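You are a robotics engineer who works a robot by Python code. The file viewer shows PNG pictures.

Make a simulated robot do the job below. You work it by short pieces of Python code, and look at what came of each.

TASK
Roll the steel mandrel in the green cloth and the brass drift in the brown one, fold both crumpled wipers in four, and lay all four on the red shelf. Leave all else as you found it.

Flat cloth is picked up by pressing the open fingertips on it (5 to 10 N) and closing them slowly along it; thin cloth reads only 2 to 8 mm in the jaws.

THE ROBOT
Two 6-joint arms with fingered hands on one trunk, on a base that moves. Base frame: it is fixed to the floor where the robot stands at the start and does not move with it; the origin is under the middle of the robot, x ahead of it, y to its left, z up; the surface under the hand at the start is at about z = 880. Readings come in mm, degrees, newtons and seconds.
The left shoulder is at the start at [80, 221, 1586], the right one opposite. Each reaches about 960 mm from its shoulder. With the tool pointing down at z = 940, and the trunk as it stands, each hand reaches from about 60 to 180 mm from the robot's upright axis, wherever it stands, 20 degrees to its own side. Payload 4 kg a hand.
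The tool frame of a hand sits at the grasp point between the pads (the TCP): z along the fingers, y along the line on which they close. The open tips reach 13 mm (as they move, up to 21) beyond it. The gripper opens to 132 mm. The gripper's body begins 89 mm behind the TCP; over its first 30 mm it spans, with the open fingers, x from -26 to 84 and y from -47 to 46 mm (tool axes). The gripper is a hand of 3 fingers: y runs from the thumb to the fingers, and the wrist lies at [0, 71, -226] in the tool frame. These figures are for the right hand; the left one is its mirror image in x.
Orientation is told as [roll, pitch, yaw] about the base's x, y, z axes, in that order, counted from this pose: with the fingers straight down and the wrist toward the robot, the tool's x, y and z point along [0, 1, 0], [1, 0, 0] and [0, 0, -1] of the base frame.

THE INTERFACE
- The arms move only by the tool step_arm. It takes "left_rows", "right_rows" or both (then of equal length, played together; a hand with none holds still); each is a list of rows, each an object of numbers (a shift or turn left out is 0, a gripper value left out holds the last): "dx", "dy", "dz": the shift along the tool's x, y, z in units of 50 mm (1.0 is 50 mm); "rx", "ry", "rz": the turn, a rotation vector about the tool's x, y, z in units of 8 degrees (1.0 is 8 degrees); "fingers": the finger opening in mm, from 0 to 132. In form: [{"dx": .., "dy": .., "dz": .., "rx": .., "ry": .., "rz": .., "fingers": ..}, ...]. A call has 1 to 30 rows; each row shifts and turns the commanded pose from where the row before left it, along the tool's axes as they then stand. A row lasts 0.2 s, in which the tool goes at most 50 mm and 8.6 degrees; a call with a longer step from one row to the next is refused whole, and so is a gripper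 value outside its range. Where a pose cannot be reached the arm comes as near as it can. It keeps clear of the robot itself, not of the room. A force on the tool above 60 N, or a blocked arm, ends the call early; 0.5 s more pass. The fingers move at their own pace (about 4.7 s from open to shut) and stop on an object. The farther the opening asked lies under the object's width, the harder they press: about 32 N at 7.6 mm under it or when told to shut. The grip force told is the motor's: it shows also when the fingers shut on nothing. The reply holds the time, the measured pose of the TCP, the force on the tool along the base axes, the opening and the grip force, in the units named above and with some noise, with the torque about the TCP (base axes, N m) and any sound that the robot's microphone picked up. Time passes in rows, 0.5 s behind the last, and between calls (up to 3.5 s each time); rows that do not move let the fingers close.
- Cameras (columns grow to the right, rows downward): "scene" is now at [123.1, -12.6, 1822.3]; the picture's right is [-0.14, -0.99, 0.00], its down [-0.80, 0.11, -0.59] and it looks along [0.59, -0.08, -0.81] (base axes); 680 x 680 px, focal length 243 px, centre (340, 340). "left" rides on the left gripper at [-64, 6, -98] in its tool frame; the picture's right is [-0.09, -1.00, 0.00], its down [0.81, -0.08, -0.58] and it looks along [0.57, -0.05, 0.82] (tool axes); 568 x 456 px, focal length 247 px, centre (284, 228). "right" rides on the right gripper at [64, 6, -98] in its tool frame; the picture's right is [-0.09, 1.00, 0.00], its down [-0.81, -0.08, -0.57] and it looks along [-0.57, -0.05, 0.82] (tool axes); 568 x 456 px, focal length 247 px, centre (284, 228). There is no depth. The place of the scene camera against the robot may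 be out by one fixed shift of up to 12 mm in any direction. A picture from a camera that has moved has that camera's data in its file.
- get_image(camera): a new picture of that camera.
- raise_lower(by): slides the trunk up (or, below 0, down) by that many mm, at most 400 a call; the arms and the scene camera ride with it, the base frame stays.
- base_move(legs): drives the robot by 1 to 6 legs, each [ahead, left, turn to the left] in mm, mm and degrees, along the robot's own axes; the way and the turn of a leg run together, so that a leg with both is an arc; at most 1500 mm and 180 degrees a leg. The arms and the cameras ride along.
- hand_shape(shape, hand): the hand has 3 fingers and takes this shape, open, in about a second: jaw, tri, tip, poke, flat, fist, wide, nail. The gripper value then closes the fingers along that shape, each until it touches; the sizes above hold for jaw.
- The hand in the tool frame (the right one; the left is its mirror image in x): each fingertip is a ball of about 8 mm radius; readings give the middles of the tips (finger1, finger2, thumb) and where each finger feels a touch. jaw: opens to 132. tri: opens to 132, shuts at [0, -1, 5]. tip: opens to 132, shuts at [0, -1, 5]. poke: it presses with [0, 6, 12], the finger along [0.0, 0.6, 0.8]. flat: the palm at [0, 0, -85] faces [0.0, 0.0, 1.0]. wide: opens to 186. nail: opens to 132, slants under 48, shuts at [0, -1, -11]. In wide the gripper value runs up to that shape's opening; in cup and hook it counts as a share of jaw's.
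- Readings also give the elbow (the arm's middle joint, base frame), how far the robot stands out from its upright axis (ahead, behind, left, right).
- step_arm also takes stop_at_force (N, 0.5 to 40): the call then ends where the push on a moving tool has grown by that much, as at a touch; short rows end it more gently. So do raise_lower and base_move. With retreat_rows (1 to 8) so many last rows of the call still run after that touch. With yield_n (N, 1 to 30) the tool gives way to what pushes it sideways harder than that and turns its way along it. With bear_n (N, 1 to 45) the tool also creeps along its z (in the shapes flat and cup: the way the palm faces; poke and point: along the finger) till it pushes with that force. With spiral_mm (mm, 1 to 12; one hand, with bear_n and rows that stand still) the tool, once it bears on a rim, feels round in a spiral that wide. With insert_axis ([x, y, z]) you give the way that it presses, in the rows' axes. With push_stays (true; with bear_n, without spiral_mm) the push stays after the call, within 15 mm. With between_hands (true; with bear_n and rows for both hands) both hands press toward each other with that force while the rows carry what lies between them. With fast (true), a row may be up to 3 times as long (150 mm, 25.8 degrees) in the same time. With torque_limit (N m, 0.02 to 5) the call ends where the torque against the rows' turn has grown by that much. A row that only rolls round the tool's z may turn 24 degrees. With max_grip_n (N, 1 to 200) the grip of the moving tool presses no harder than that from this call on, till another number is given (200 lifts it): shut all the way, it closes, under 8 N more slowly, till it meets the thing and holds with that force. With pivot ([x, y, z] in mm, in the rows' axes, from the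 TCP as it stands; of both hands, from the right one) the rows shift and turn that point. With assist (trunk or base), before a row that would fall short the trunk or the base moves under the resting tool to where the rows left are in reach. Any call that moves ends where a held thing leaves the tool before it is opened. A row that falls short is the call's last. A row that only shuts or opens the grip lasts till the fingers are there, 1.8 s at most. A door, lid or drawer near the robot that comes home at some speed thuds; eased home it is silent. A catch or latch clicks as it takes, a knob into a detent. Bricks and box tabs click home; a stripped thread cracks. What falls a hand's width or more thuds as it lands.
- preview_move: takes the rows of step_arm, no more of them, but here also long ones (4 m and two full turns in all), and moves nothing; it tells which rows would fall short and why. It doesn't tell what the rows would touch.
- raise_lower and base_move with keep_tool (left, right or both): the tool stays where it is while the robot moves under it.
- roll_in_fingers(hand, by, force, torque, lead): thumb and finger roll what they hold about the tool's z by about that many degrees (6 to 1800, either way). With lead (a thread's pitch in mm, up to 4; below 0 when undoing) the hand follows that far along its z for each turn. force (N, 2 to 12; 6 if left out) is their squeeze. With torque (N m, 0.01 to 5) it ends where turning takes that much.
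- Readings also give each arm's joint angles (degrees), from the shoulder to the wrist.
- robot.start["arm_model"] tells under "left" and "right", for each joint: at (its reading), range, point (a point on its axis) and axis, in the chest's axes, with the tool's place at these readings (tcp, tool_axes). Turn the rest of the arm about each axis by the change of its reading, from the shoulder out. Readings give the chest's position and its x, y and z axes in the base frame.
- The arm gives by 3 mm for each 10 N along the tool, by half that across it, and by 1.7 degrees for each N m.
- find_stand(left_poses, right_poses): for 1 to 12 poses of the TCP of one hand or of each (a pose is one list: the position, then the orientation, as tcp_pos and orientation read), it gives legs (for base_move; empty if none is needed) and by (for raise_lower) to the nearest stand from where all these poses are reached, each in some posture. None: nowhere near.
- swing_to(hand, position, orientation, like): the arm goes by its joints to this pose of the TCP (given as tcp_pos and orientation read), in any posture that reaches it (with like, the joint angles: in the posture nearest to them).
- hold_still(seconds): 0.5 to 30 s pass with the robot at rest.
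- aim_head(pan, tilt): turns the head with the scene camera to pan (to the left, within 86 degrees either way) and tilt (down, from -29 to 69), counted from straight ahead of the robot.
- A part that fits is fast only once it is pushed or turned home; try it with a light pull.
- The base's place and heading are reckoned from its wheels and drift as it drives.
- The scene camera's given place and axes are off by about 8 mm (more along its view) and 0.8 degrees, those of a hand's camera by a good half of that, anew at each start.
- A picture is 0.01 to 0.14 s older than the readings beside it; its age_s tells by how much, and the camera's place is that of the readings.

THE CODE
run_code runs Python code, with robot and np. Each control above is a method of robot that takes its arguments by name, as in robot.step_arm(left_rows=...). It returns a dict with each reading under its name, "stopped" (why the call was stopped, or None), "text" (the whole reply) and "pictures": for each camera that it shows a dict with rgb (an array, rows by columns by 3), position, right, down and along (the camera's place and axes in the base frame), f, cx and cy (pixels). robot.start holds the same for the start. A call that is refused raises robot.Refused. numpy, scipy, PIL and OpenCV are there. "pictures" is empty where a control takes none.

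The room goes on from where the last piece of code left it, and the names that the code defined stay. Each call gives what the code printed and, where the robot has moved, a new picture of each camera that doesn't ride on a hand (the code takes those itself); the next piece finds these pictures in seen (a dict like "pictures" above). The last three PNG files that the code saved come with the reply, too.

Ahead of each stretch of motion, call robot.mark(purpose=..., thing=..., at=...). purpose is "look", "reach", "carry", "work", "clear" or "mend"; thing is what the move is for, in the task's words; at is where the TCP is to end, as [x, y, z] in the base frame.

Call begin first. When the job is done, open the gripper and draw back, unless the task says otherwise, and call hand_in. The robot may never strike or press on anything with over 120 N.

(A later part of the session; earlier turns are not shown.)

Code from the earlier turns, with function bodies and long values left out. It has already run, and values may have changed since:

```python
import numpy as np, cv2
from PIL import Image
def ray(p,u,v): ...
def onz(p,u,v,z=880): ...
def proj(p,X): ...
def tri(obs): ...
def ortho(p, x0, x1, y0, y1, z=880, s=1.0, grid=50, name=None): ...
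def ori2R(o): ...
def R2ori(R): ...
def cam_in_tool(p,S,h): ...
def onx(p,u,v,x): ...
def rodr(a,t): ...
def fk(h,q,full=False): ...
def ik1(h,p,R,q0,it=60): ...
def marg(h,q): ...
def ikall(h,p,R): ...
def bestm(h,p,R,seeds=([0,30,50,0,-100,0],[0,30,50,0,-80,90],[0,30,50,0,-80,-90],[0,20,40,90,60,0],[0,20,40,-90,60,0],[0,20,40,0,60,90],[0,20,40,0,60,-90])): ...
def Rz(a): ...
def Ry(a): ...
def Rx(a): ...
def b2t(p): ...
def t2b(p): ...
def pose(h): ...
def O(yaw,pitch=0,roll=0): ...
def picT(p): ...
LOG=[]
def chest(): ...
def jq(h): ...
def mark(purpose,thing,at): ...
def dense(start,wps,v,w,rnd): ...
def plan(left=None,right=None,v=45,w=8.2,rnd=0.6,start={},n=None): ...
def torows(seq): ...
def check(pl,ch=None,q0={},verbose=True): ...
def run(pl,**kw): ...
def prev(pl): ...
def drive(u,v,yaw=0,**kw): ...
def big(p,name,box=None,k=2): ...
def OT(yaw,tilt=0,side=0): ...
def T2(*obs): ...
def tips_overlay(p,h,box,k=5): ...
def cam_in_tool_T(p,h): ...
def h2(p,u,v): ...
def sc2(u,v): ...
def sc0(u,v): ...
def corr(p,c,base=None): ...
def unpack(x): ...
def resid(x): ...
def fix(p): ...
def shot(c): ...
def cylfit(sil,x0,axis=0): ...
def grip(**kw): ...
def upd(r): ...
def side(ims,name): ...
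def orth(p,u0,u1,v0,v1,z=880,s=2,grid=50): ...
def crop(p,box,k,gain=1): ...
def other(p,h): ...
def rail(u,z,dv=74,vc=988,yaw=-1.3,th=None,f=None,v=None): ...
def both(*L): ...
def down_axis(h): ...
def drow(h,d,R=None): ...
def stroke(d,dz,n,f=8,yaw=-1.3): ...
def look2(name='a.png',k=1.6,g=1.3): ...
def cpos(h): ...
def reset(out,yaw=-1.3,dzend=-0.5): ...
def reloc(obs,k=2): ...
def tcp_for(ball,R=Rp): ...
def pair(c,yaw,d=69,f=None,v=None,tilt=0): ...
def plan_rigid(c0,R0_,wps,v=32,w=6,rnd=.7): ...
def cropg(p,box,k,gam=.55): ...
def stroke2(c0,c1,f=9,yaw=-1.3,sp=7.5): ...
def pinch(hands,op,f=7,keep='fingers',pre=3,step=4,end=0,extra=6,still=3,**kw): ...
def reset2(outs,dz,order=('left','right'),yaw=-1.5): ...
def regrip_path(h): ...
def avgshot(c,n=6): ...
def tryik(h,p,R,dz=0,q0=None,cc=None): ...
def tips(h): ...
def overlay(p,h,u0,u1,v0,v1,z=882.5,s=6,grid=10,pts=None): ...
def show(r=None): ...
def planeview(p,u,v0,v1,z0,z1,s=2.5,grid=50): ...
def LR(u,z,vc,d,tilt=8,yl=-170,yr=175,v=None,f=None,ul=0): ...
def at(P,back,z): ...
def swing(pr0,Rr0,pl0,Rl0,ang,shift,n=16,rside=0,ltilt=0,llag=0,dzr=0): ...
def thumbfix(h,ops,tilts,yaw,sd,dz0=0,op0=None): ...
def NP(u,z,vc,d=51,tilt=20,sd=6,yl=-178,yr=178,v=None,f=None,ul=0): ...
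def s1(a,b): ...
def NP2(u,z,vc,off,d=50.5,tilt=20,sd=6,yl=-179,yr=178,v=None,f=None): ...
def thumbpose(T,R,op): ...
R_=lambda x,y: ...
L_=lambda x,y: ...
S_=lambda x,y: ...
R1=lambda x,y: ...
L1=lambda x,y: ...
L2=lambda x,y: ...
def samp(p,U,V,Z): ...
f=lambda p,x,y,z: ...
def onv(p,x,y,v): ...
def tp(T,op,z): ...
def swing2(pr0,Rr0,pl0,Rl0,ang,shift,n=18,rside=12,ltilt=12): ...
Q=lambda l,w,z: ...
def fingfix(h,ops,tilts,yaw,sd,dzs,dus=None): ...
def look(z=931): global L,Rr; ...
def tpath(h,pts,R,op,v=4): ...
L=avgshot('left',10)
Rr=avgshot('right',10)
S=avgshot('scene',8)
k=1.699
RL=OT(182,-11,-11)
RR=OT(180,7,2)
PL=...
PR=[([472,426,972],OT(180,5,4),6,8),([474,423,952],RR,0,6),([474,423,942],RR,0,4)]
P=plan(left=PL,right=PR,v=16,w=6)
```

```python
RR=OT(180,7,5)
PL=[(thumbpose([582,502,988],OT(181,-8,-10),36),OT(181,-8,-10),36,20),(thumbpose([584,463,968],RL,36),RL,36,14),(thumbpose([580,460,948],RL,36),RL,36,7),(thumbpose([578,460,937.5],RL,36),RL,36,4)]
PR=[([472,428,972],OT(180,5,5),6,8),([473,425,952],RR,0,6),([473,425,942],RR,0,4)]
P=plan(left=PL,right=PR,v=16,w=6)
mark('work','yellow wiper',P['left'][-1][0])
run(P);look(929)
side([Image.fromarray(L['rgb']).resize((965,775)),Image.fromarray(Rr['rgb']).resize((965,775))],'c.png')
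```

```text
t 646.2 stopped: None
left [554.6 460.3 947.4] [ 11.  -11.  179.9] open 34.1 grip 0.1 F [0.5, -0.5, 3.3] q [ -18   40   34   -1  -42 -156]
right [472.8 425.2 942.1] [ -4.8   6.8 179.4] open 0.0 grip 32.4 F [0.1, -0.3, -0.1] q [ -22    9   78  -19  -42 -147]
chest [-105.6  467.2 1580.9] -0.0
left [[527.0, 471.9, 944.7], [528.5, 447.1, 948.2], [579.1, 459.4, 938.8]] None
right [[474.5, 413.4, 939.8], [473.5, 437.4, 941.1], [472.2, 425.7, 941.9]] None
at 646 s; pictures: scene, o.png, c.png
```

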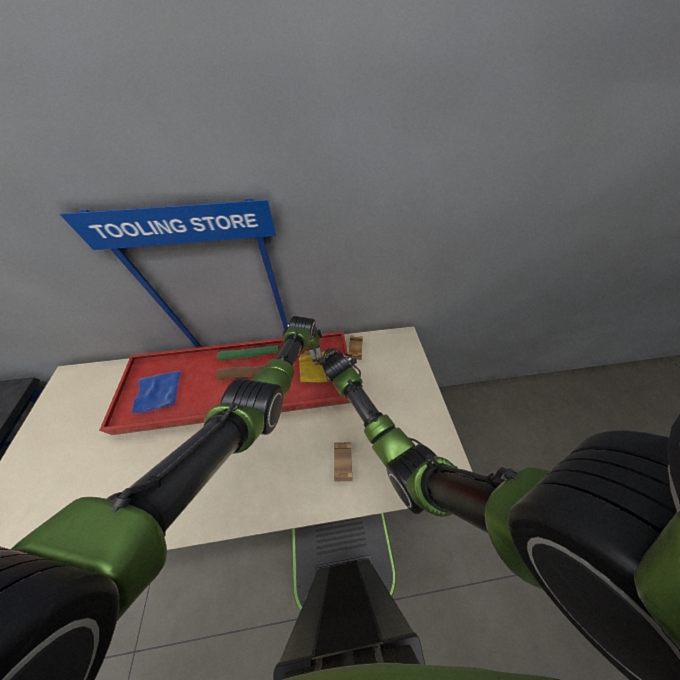

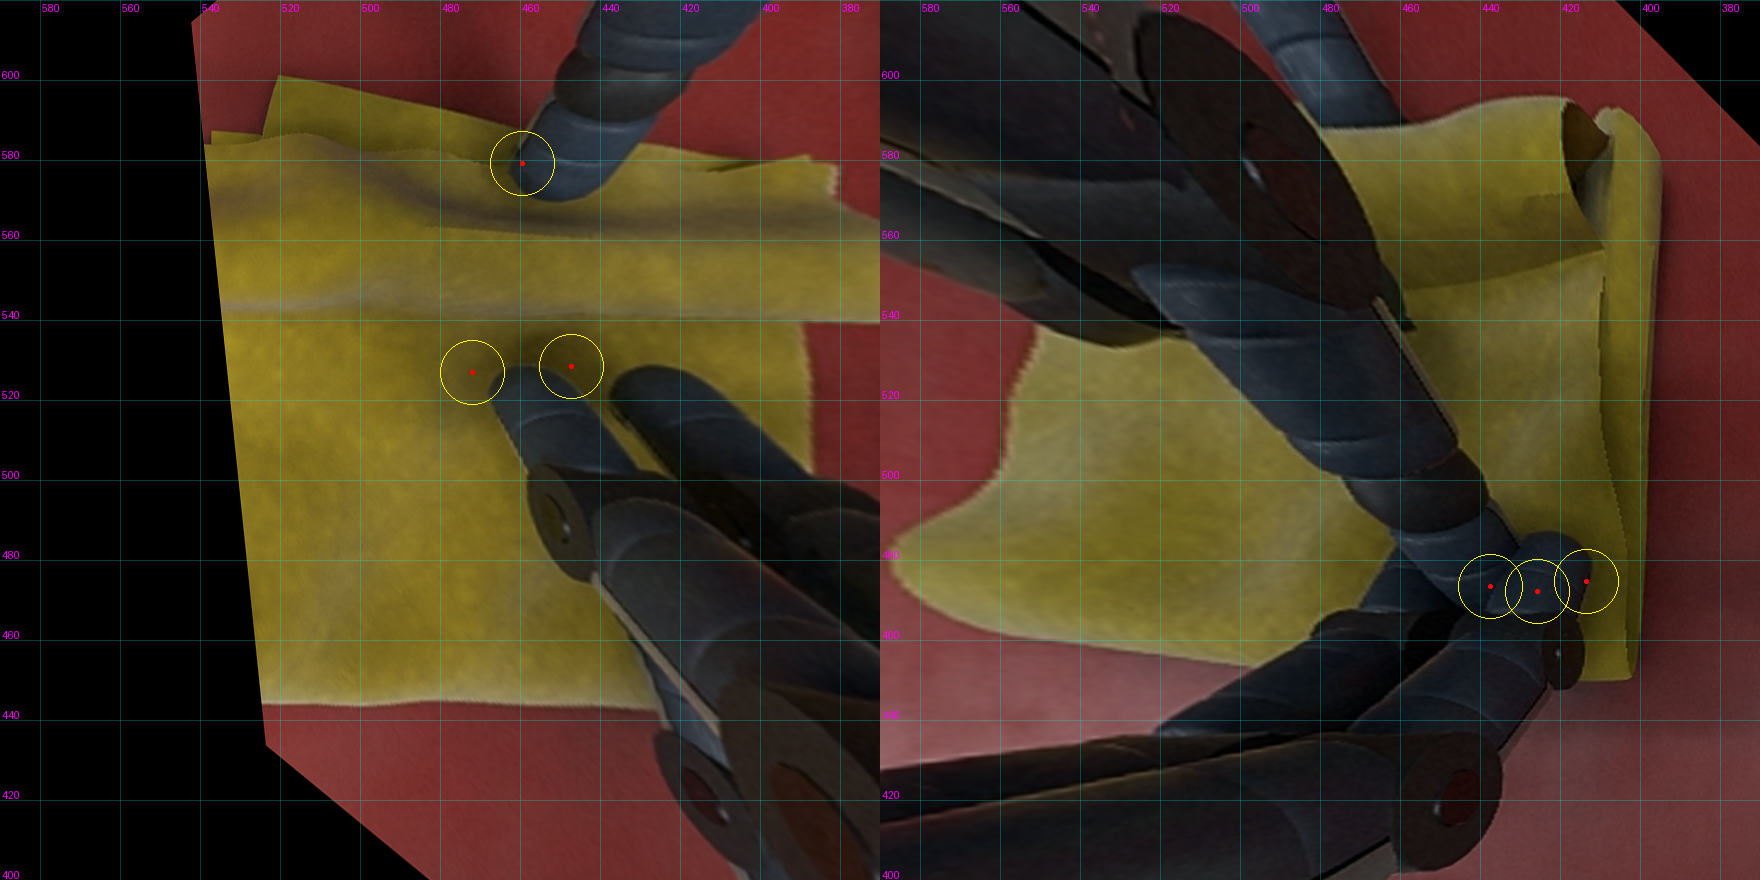

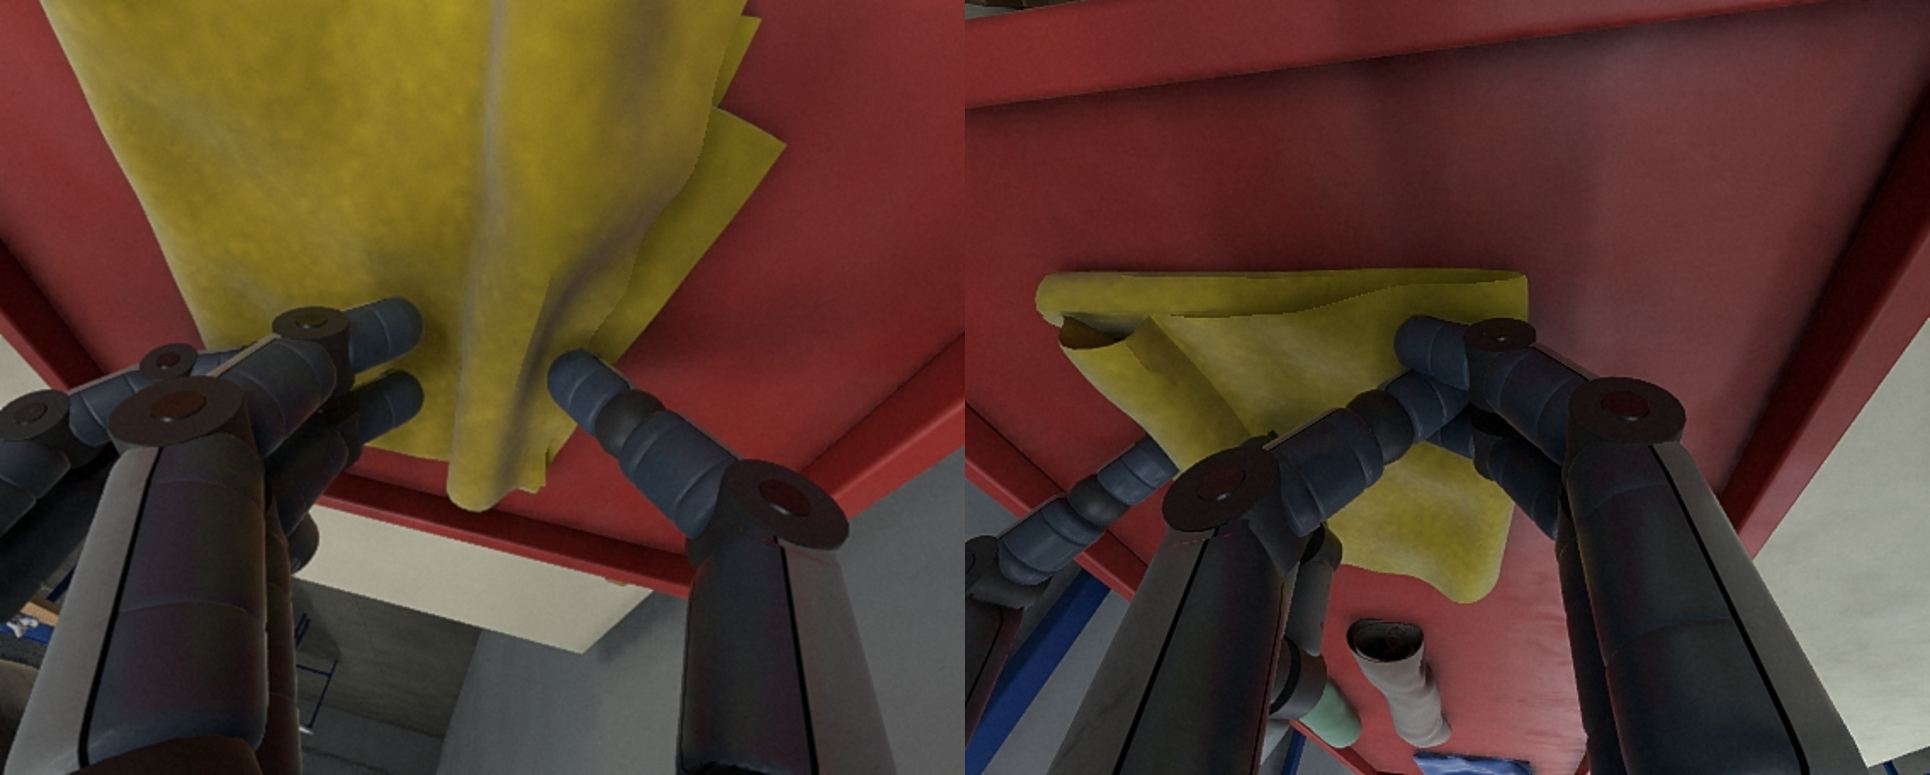

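```python
mark('work','yellow wiper',pose('left')[0]+[0,0,-2])
r=robot.step_arm(left_rows=[{'dz':0.02},{},{}],bear_n=6,push_stays=True);show(r)
pr=pose('right')[0]
P=plan(right=[([pr[0],pr[1],938.8],None,None,2),([pr[0]-1,pr[1],938.8],None,None,1),([pr[0]-13,pr[1]-1,938.8],None,None,3)],v=3,rnd=0.4)
mark('work','yellow wiper',P['right'][-1][0])
run(P);look(929)
side([Image.fromarray(L['rgb']).resize((965,775)),Image.fromarray(Rr['rgb']).resize((965,775))],'c.png')
```

```text
t 647.2 stopped: None
left [554.2 460.3 946.4] [ 11.  -10.8 179.9] open 35.8 grip 0.0 F [0.6, -0.5, 6.3] q [ -18   39   34   -2  -42 -156]
right [472.8 425.2 942.1] [ -4.8   6.8 179.4] open 0.0 grip 31.8 F [-0.1, -0.4, 0.0] q [ -22    9   78  -19  -42 -147]
chest [-105.9  467.1 1580.9] -0.0
t 649.3 stopped: None
left [554.2 460.2 947. ] [ 11.  -10.8 179.9] open 35.1 grip 0.0 F [-0.6, 0.0, 6.1] q [ -18   40   34   -1  -42 -156]
right [460.8 423.9 939.3] [ -4.8   6.8 179.4] open 0.0 grip 32.4 F [1.3, 0.0, 0.6] q [ -22    7   80  -19  -42 -147]
chest [-106.4  467.  1580.9] -0.0
left [[526.6, 471.7, 944.2], [528.1, 447.0, 947.8], [580.3, 460.4, 938.2]] None
right [[462.7, 412.5, 936.8], [463.0, 436.2, 938.8], [460.1, 424.4, 939.1]] None
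at 650 s; pictures: scene, o.png, c.png
```

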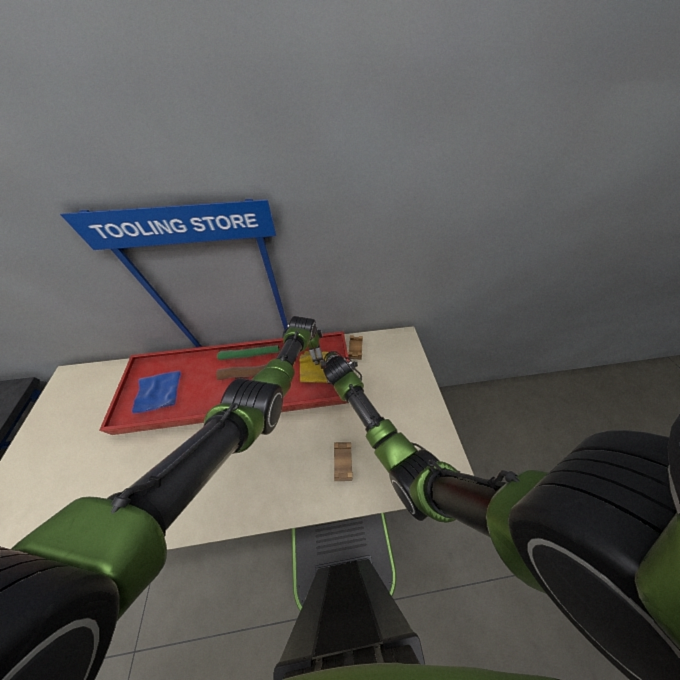

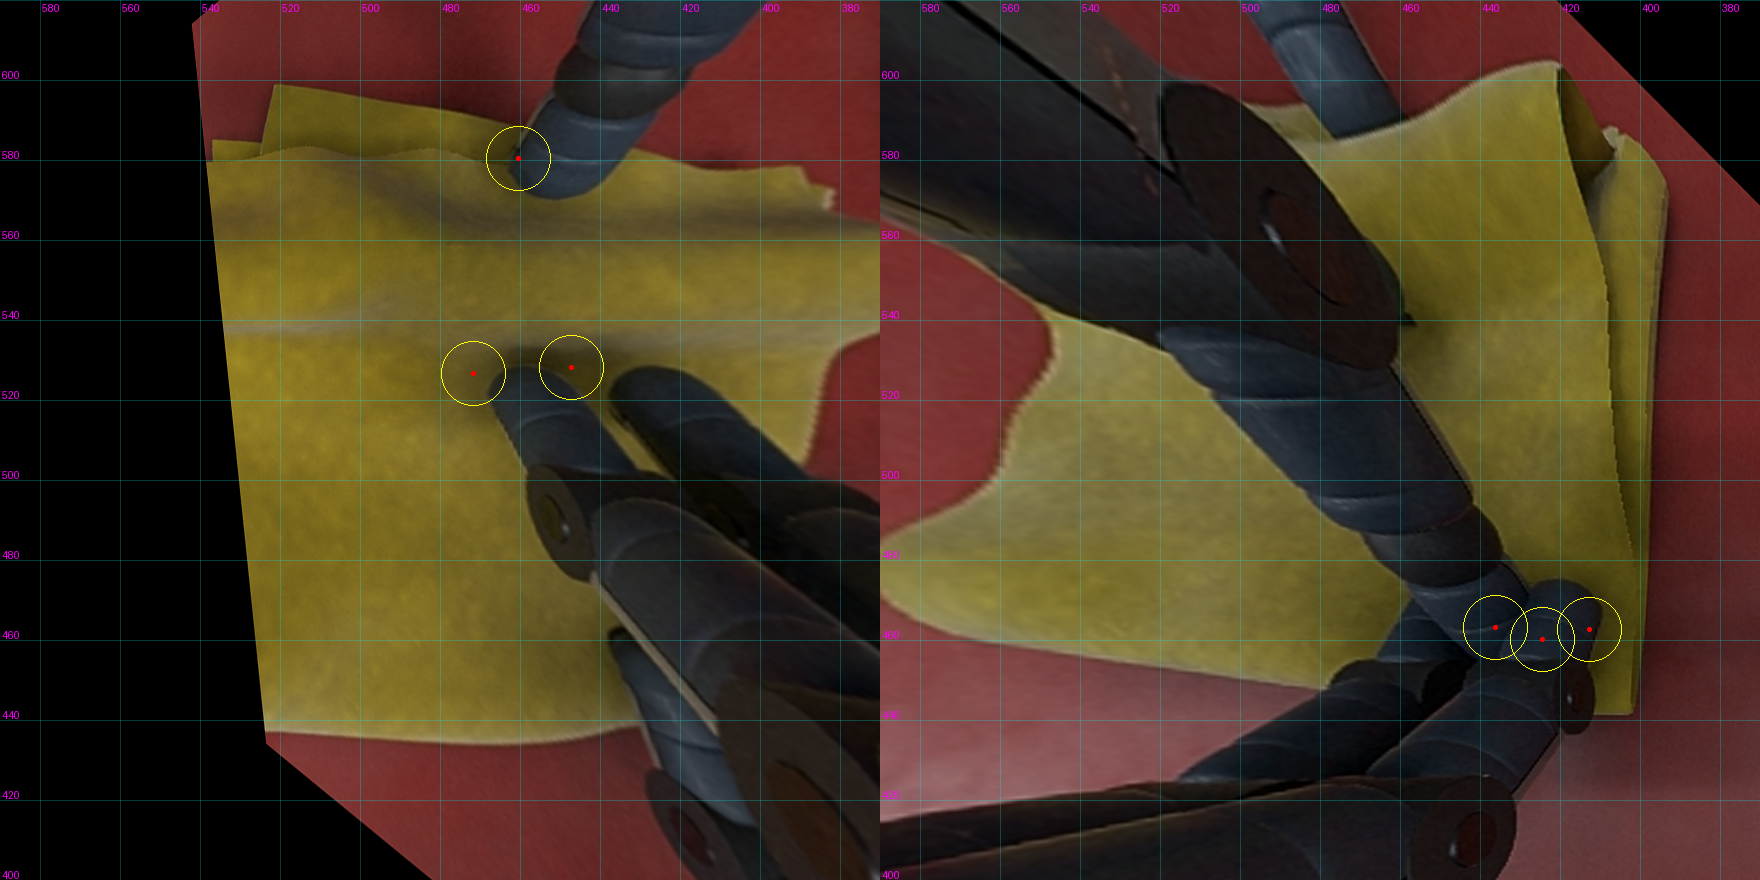

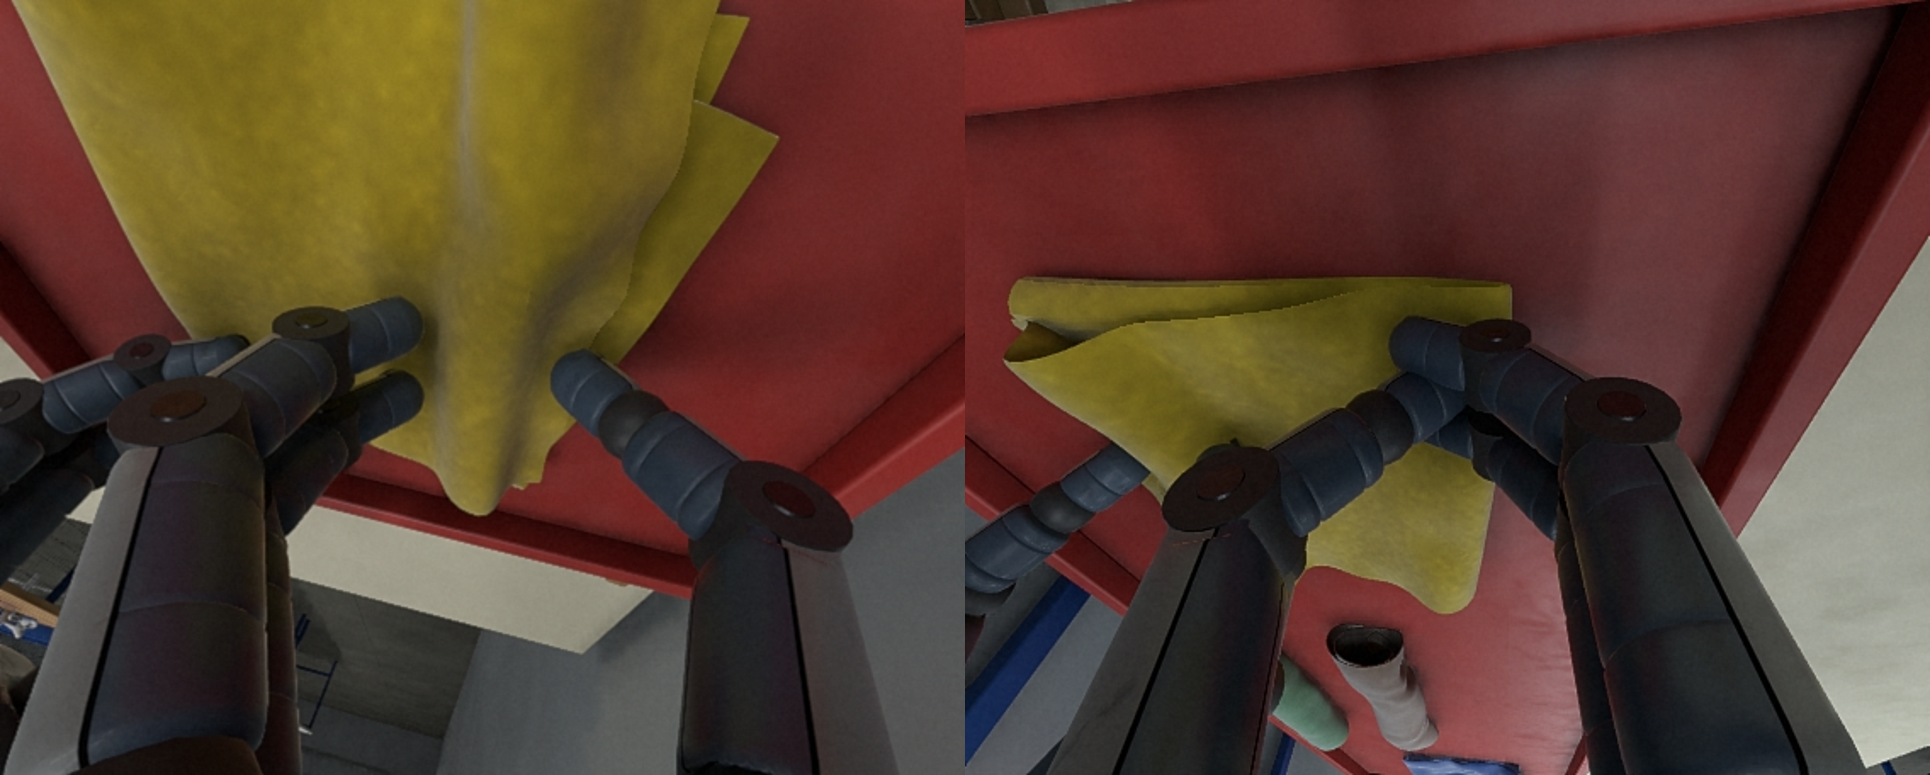

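```python
pr=pose('right')[0]
P=plan(right=[(pr+[-16,-1,0.1],None,None,3)],v=3,rnd=0.4)
mark('work','yellow wiper',P['right'][-1][0])
run(P);look(929)
side([Image.fromarray(L['rgb']).resize((965,775)),Image.fromarray(Rr['rgb']).resize((965,775))],'c.png')
```

```text
t 651.5 stopped: None
left [554.1 460.2 947.1] [ 11.  -10.9 179.9] open 35.1 grip 0.1 F [-0.9, 0.1, 6.3] q [ -18   40   33   -1  -42 -156]
right [444.2 423.  939.5] [ -4.8   6.8 179.4] open 0.0 grip 31.9 F [0.8, -0.5, 0.8] q [ -23    4   83  -20  -43 -146]
chest [-106.5  467.  1580.9] -0.0
left [[526.5, 471.7, 944.3], [528.0, 447.0, 947.9], [580.2, 460.4, 938.3]] None
right [[446.9, 411.6, 936.5], [446.4, 435.3, 939.0], [443.6, 423.5, 939.3]] None
at 652 s; pictures: scene, o.png, c.png
```

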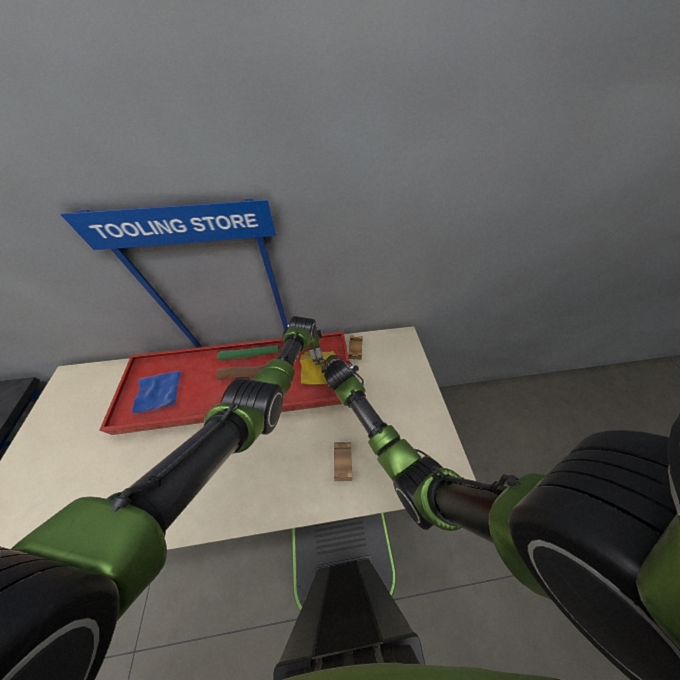

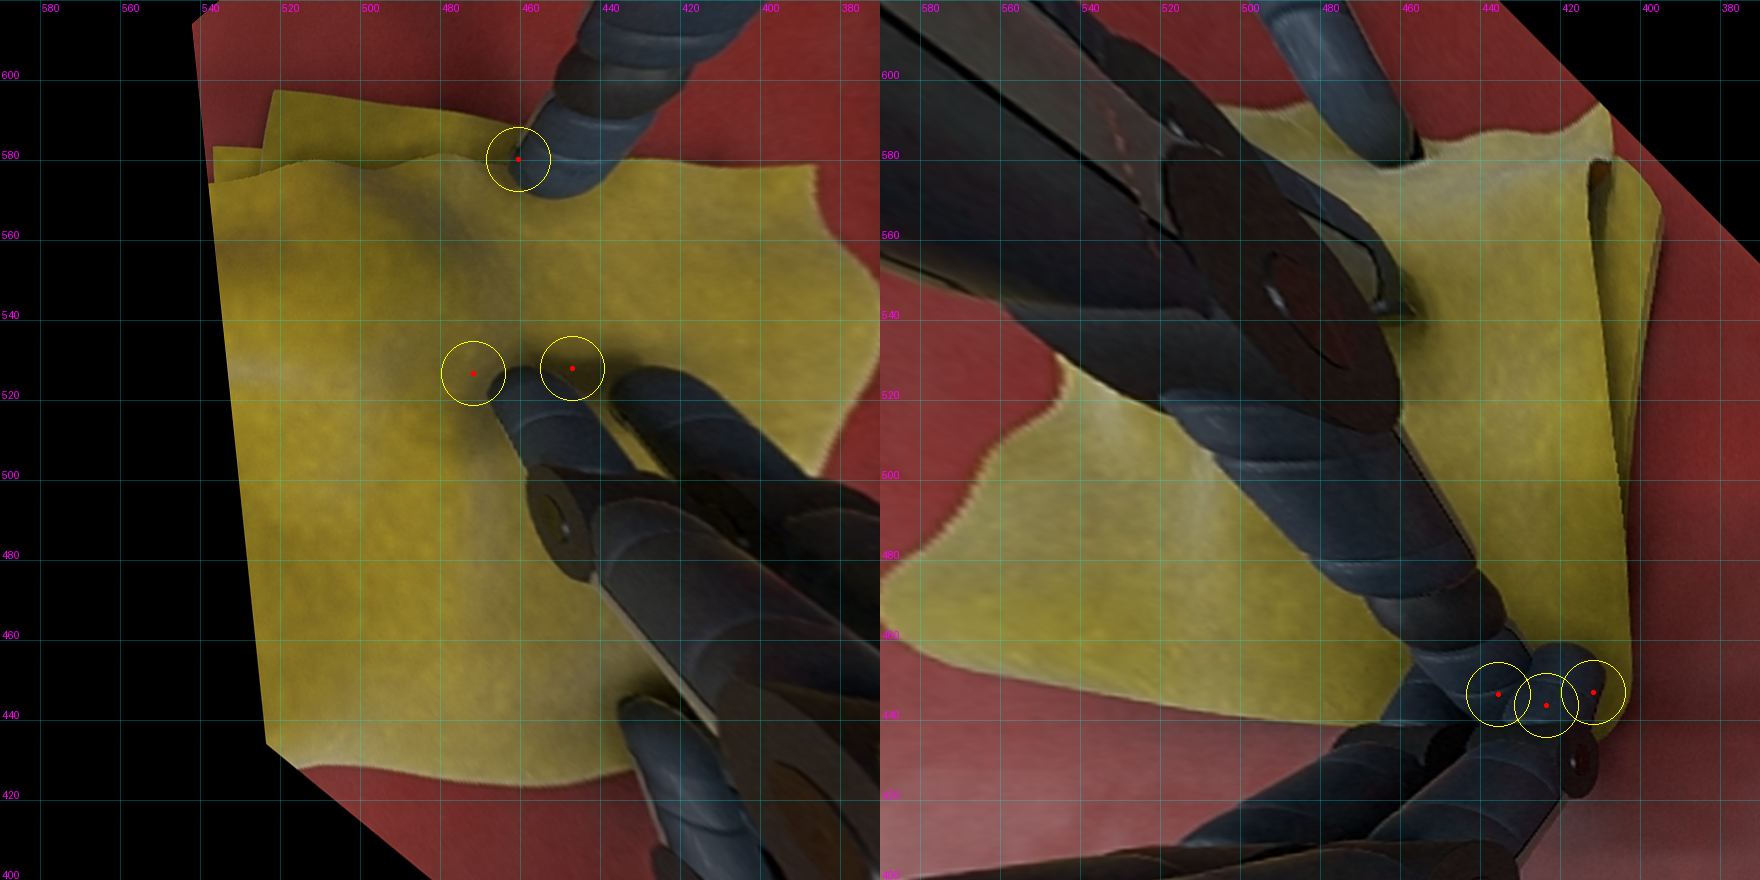

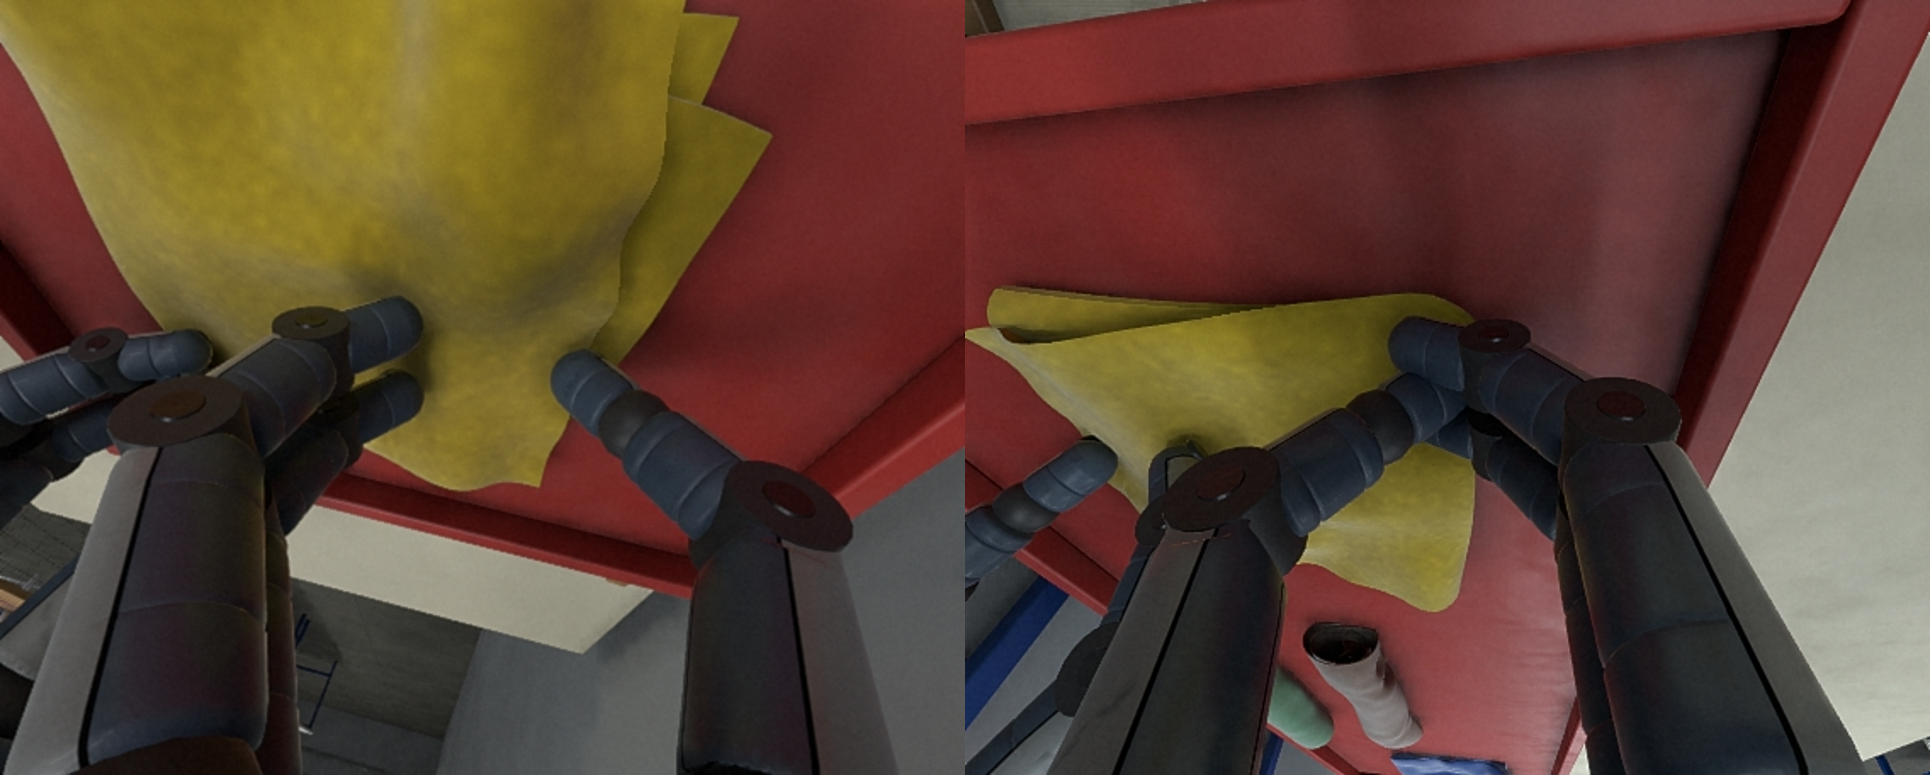

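```python
pl=pose('left')[0];pr=pose('right')[0]
P=plan(left=[(pl+[0,0,14],None,None,7),(pl+[-45,85,85],OT(182,-2,-5),50,30)],right=[(pr+[0,0,16],None,None,8),(pr+[15,-30,92],OT(180,4,4),45,22)],v=25,w=5)
mark('clear','yellow wiper',P['left'][-1][0])
run(P)
L=avgshot('left',8);Rr=avgshot('right',8);S=avgshot('scene',8)
side([Image.fromarray(L['rgb']).resize((965,775)),Image.fromarray(Rr['rgb']).resize((965,775))],'c.png')
side([orth(x,400,620,370,590,z=930,s=3,grid=20) for x in (L,Rr,S)],'o.png')
```

```text
t 654.2 stopped: None
left [ 508.3  545.5 1031.1] [   4.9   -2.6 -178.4] open 49.0 grip 0.1 F [0.5, -1.0, 0.5] q [ -15   17   84   -7  -64 -161]
right [ 459.4  392.9 1030.7] [ -4.    4.3 179.9] open 43.9 grip 0.1 F [0.2, 0.0, -0.3] q [ -18    6   97  -11  -60 -159]
chest [-105.8  467.3 1580.9] -0.0
at 654 s; pictures: scene, c.png, o.png
```

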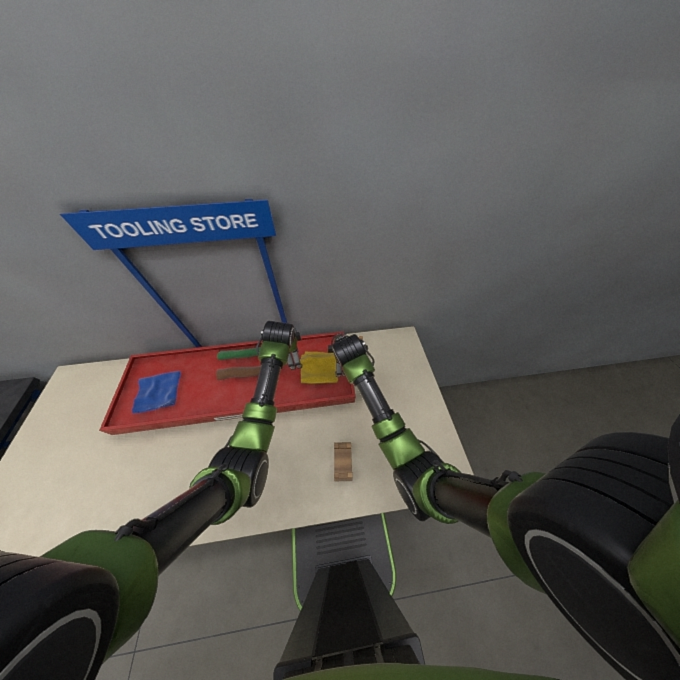

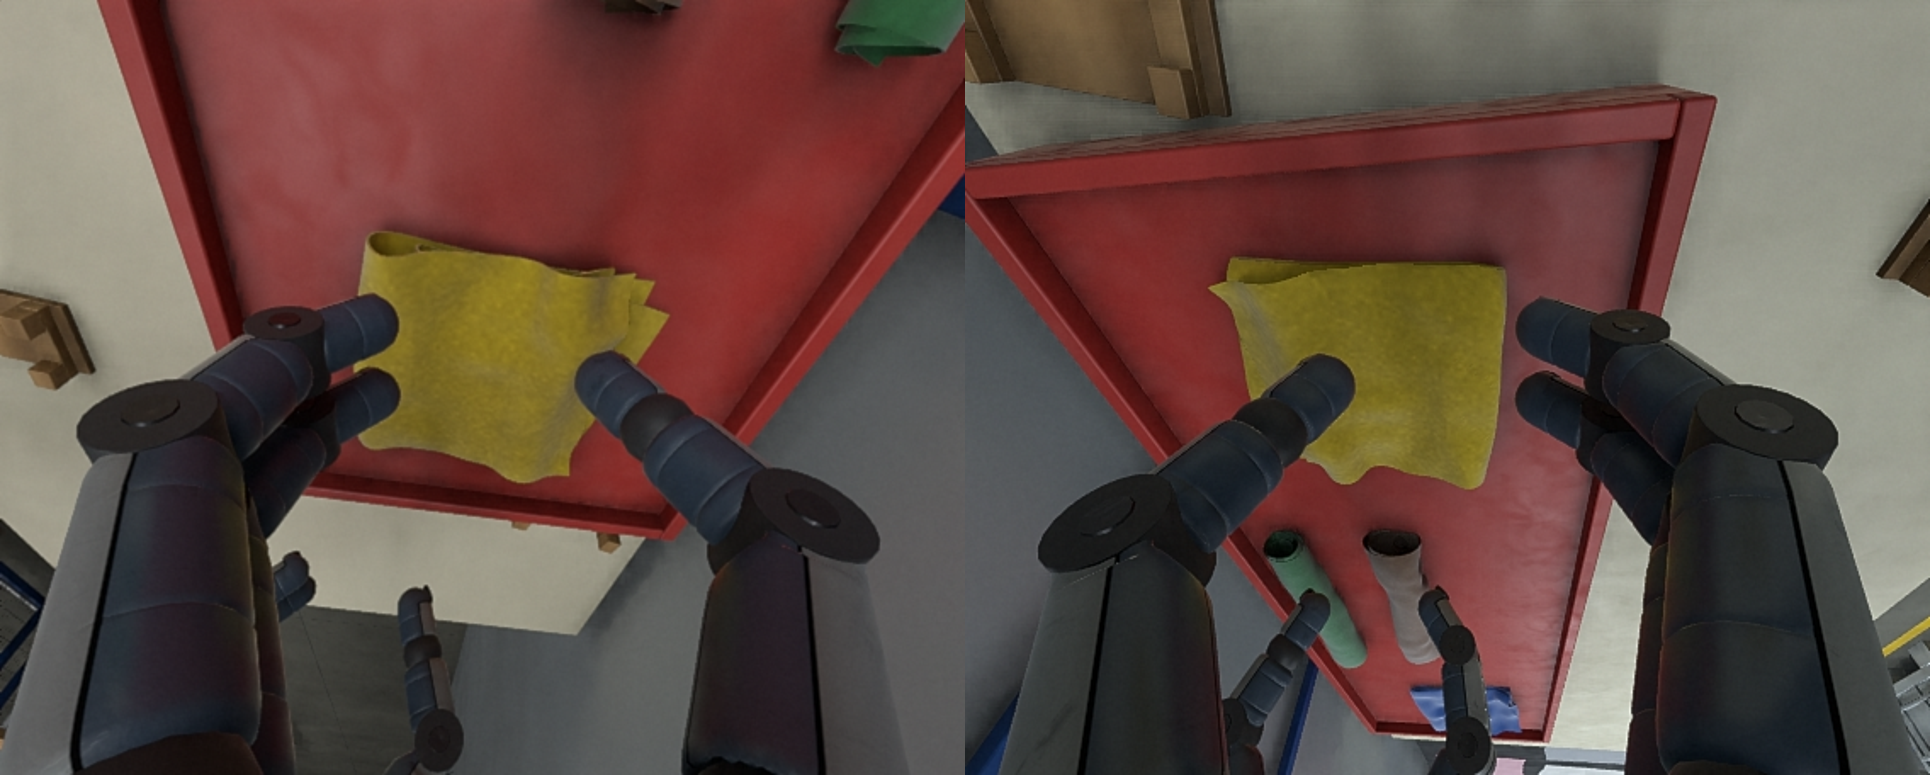

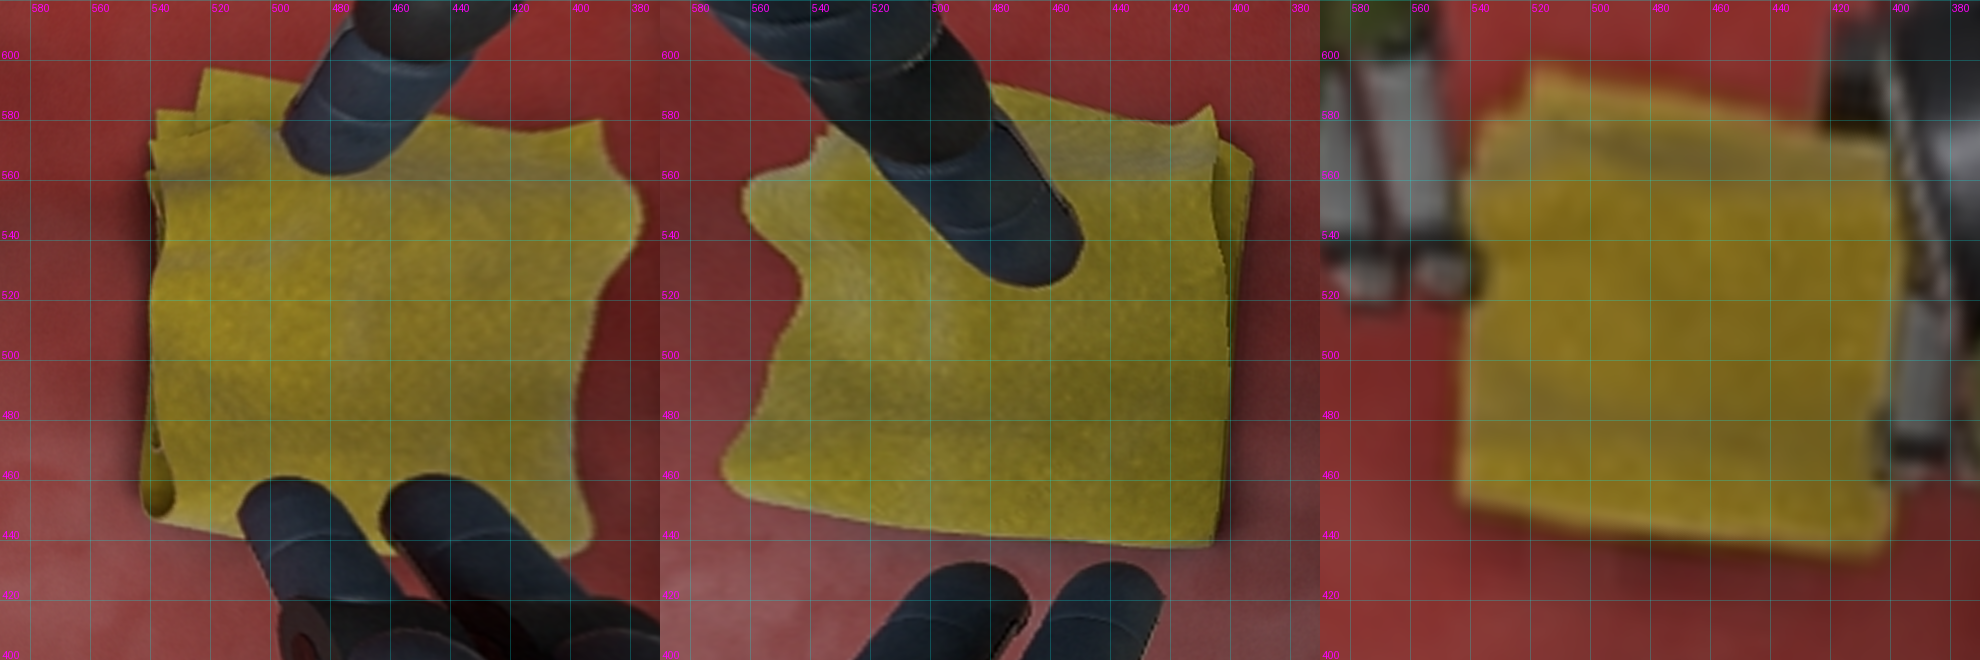

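```python
L=avgshot('left',14)
crop(L,(300,135,410,215),17,1.7).save('c.png')
k=1.699
print('right hump',tri([(L,525/k,483/k),(Rr,(1268-965)/k,284/k)]))
print('left hump',tri([(L,585/k,276/k),(Rr,(1349-965)/k,485/k)]))
print('crease left',tri([(L,385/k,256/k),(Rr,(1470-965)/k,489/k)]))
for nm,(x,y) in dict(c3=(614,268),c4=(635,274),c1=(655,281),c2=(669,315)).items(): print(nm,np.round(onz(L,x/k,y/k,930)))
```

```text
right hump (array([545.4, 399. , 947.2]), [array([-1.3, -0.8]), array([-2.3,  0.2])])
left hump (array([544. , 543. , 946.2]), [array([-2.2, -1. ]), array([-1.6,  0.2])])
crease left (array([460.9, 541. , 951.8]), [array([1.3, 0.3]), array([0.8, 0.2])])
c3 [562. 541. 930.]
c4 [573. 540. 930.]
c1 [583. 538. 930.]
c2 [597. 522. 930.]
at 654 s; pictures: c.png
```

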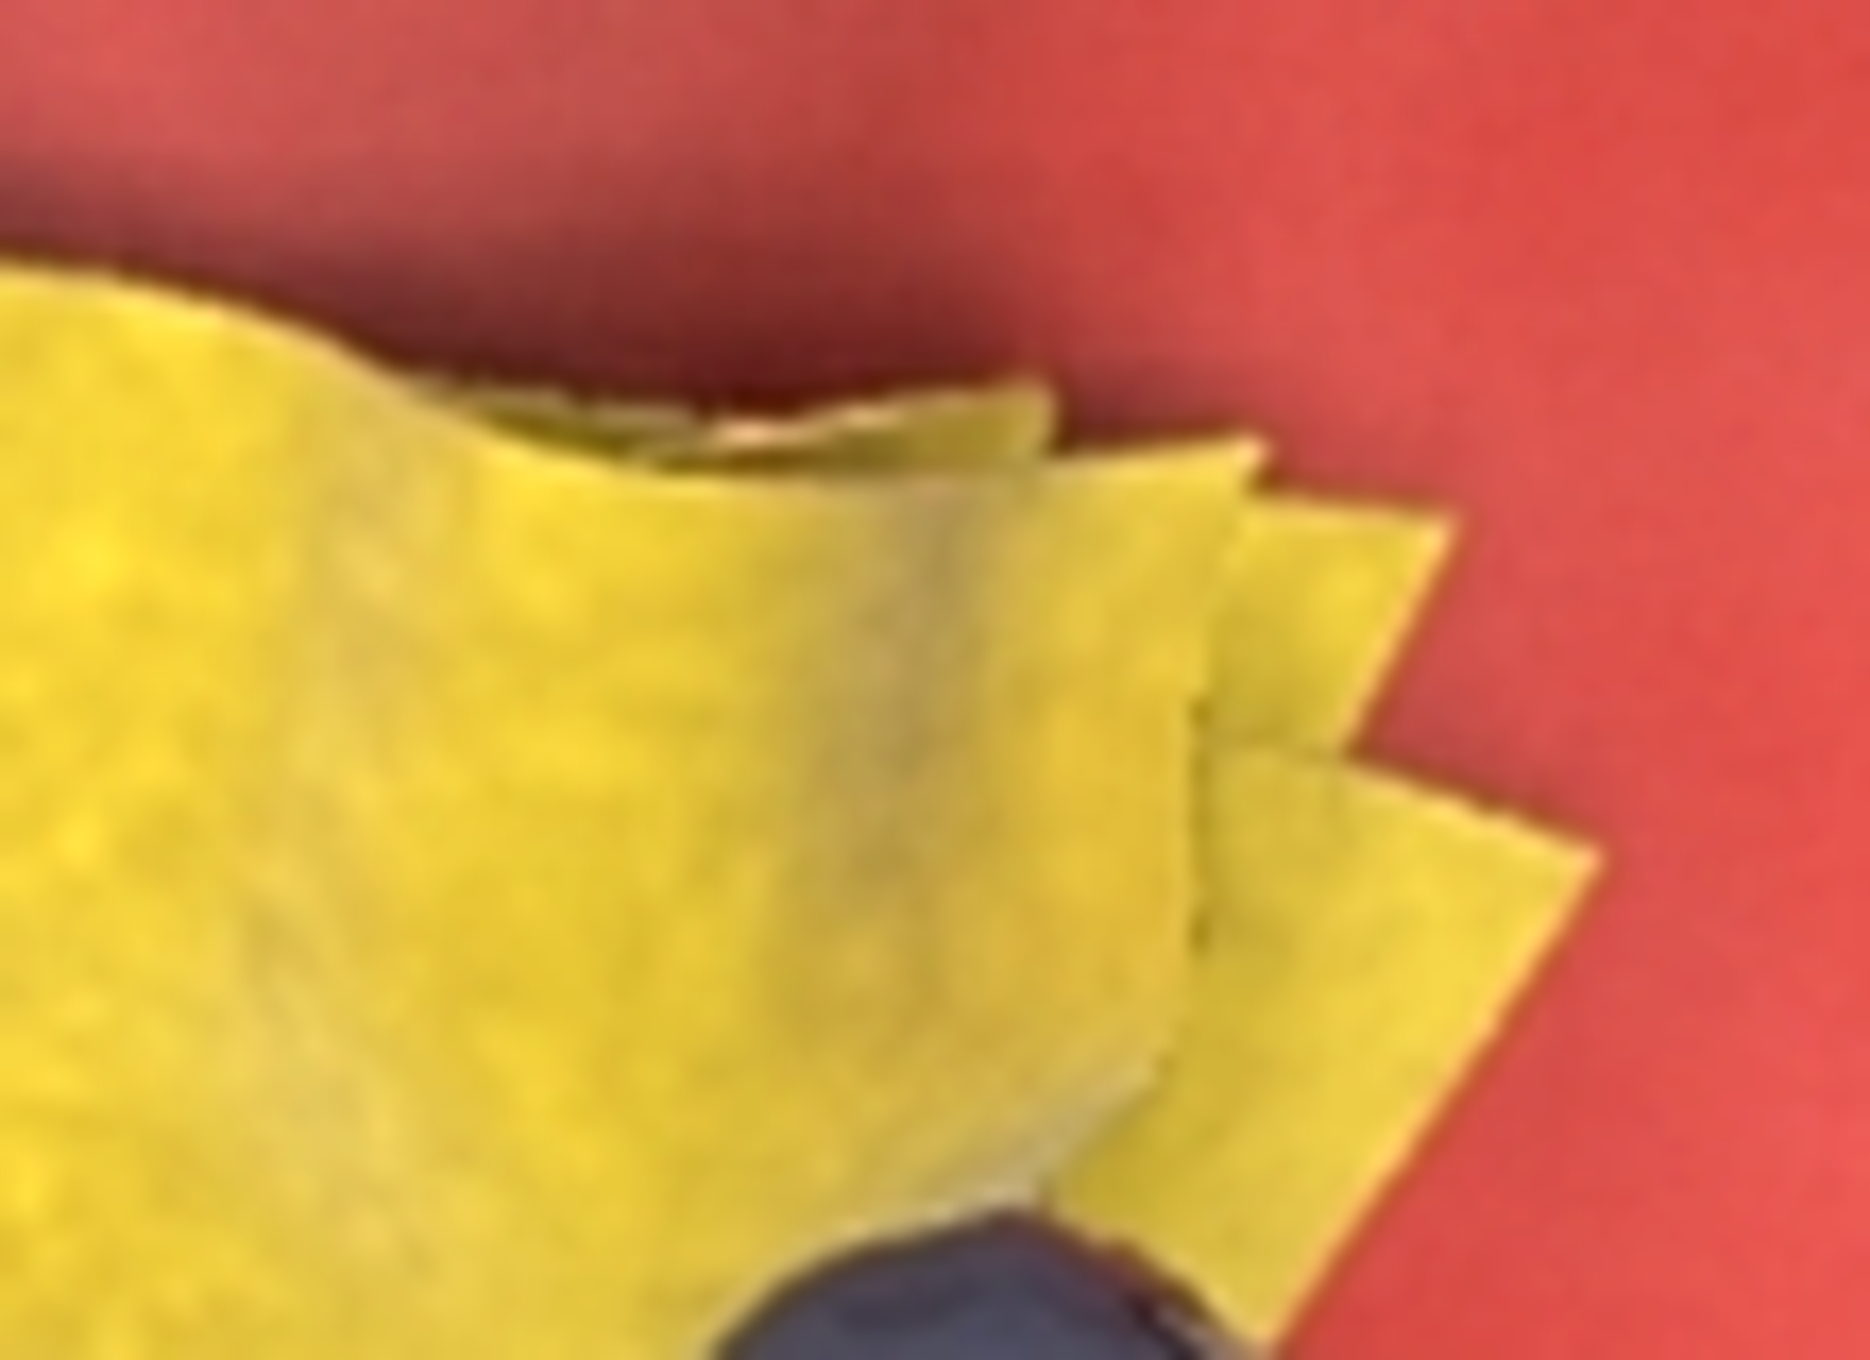

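```python
c=[]
for i,q in enumerate(LOG):
    pos=q['position']
    if q['rgb'].shape[0]==456 and 930<pos[1]<1300 and 380<pos[0]<650 and pos[2]<1250:
        c.append(i)
print(len(LOG),c[-40:])
seenp=[];sel=[]
for i in c[::-1]:
    pos=np.round(LOG[i]['position'])
    if not any(np.linalg.norm(pos-s)<8 for s in seenp): seenp.append(pos);sel.append(i)
print([(i,np.round(LOG[i]['position']).tolist()) for i in sel[:10]])
side([Image.fromarray(LOG[i]['rgb']).resize((965,775)) for i in sel[:2]],'a.png')
side([Image.fromarray(LOG[i]['rgb']).resize((965,775)) for i in sel[2:4]],'b.png')
side([orth(LOG[i],390,610,990,1210,z=930,s=3,grid=20) for i in sel[:3]],'o.png')
```

```text
1653 [528, 529, 530, 531, 532, 533, 534, 542, 543, 544, 545, 546, 547, 548, 549, 550, 551, 552, 553, 554, 555, 556, 557, 558, 559, 567, 568, 569, 570, 571, 572, 573, 574, 575, 576, 577, 578, 579, 580, 581]
[(581, [417.0, 1241.0, 1129.0]), (576, [461.0, 953.0, 1097.0]), (571, [427.0, 1263.0, 1100.0]), (559, [495.0, 977.0, 1078.0]), (555, [422.0, 1221.0, 1045.0]), (546, [433.0, 1250.0, 1090.0]), (534, [505.0, 1009.0, 1023.0]), (529, [381.0, 1235.0, 1061.0]), (505, [460.0, 1249.0, 1085.0]), (476, [399.0, 978.0, 1018.0])]
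at 654 s; pictures: a.png, b.png, o.png
```

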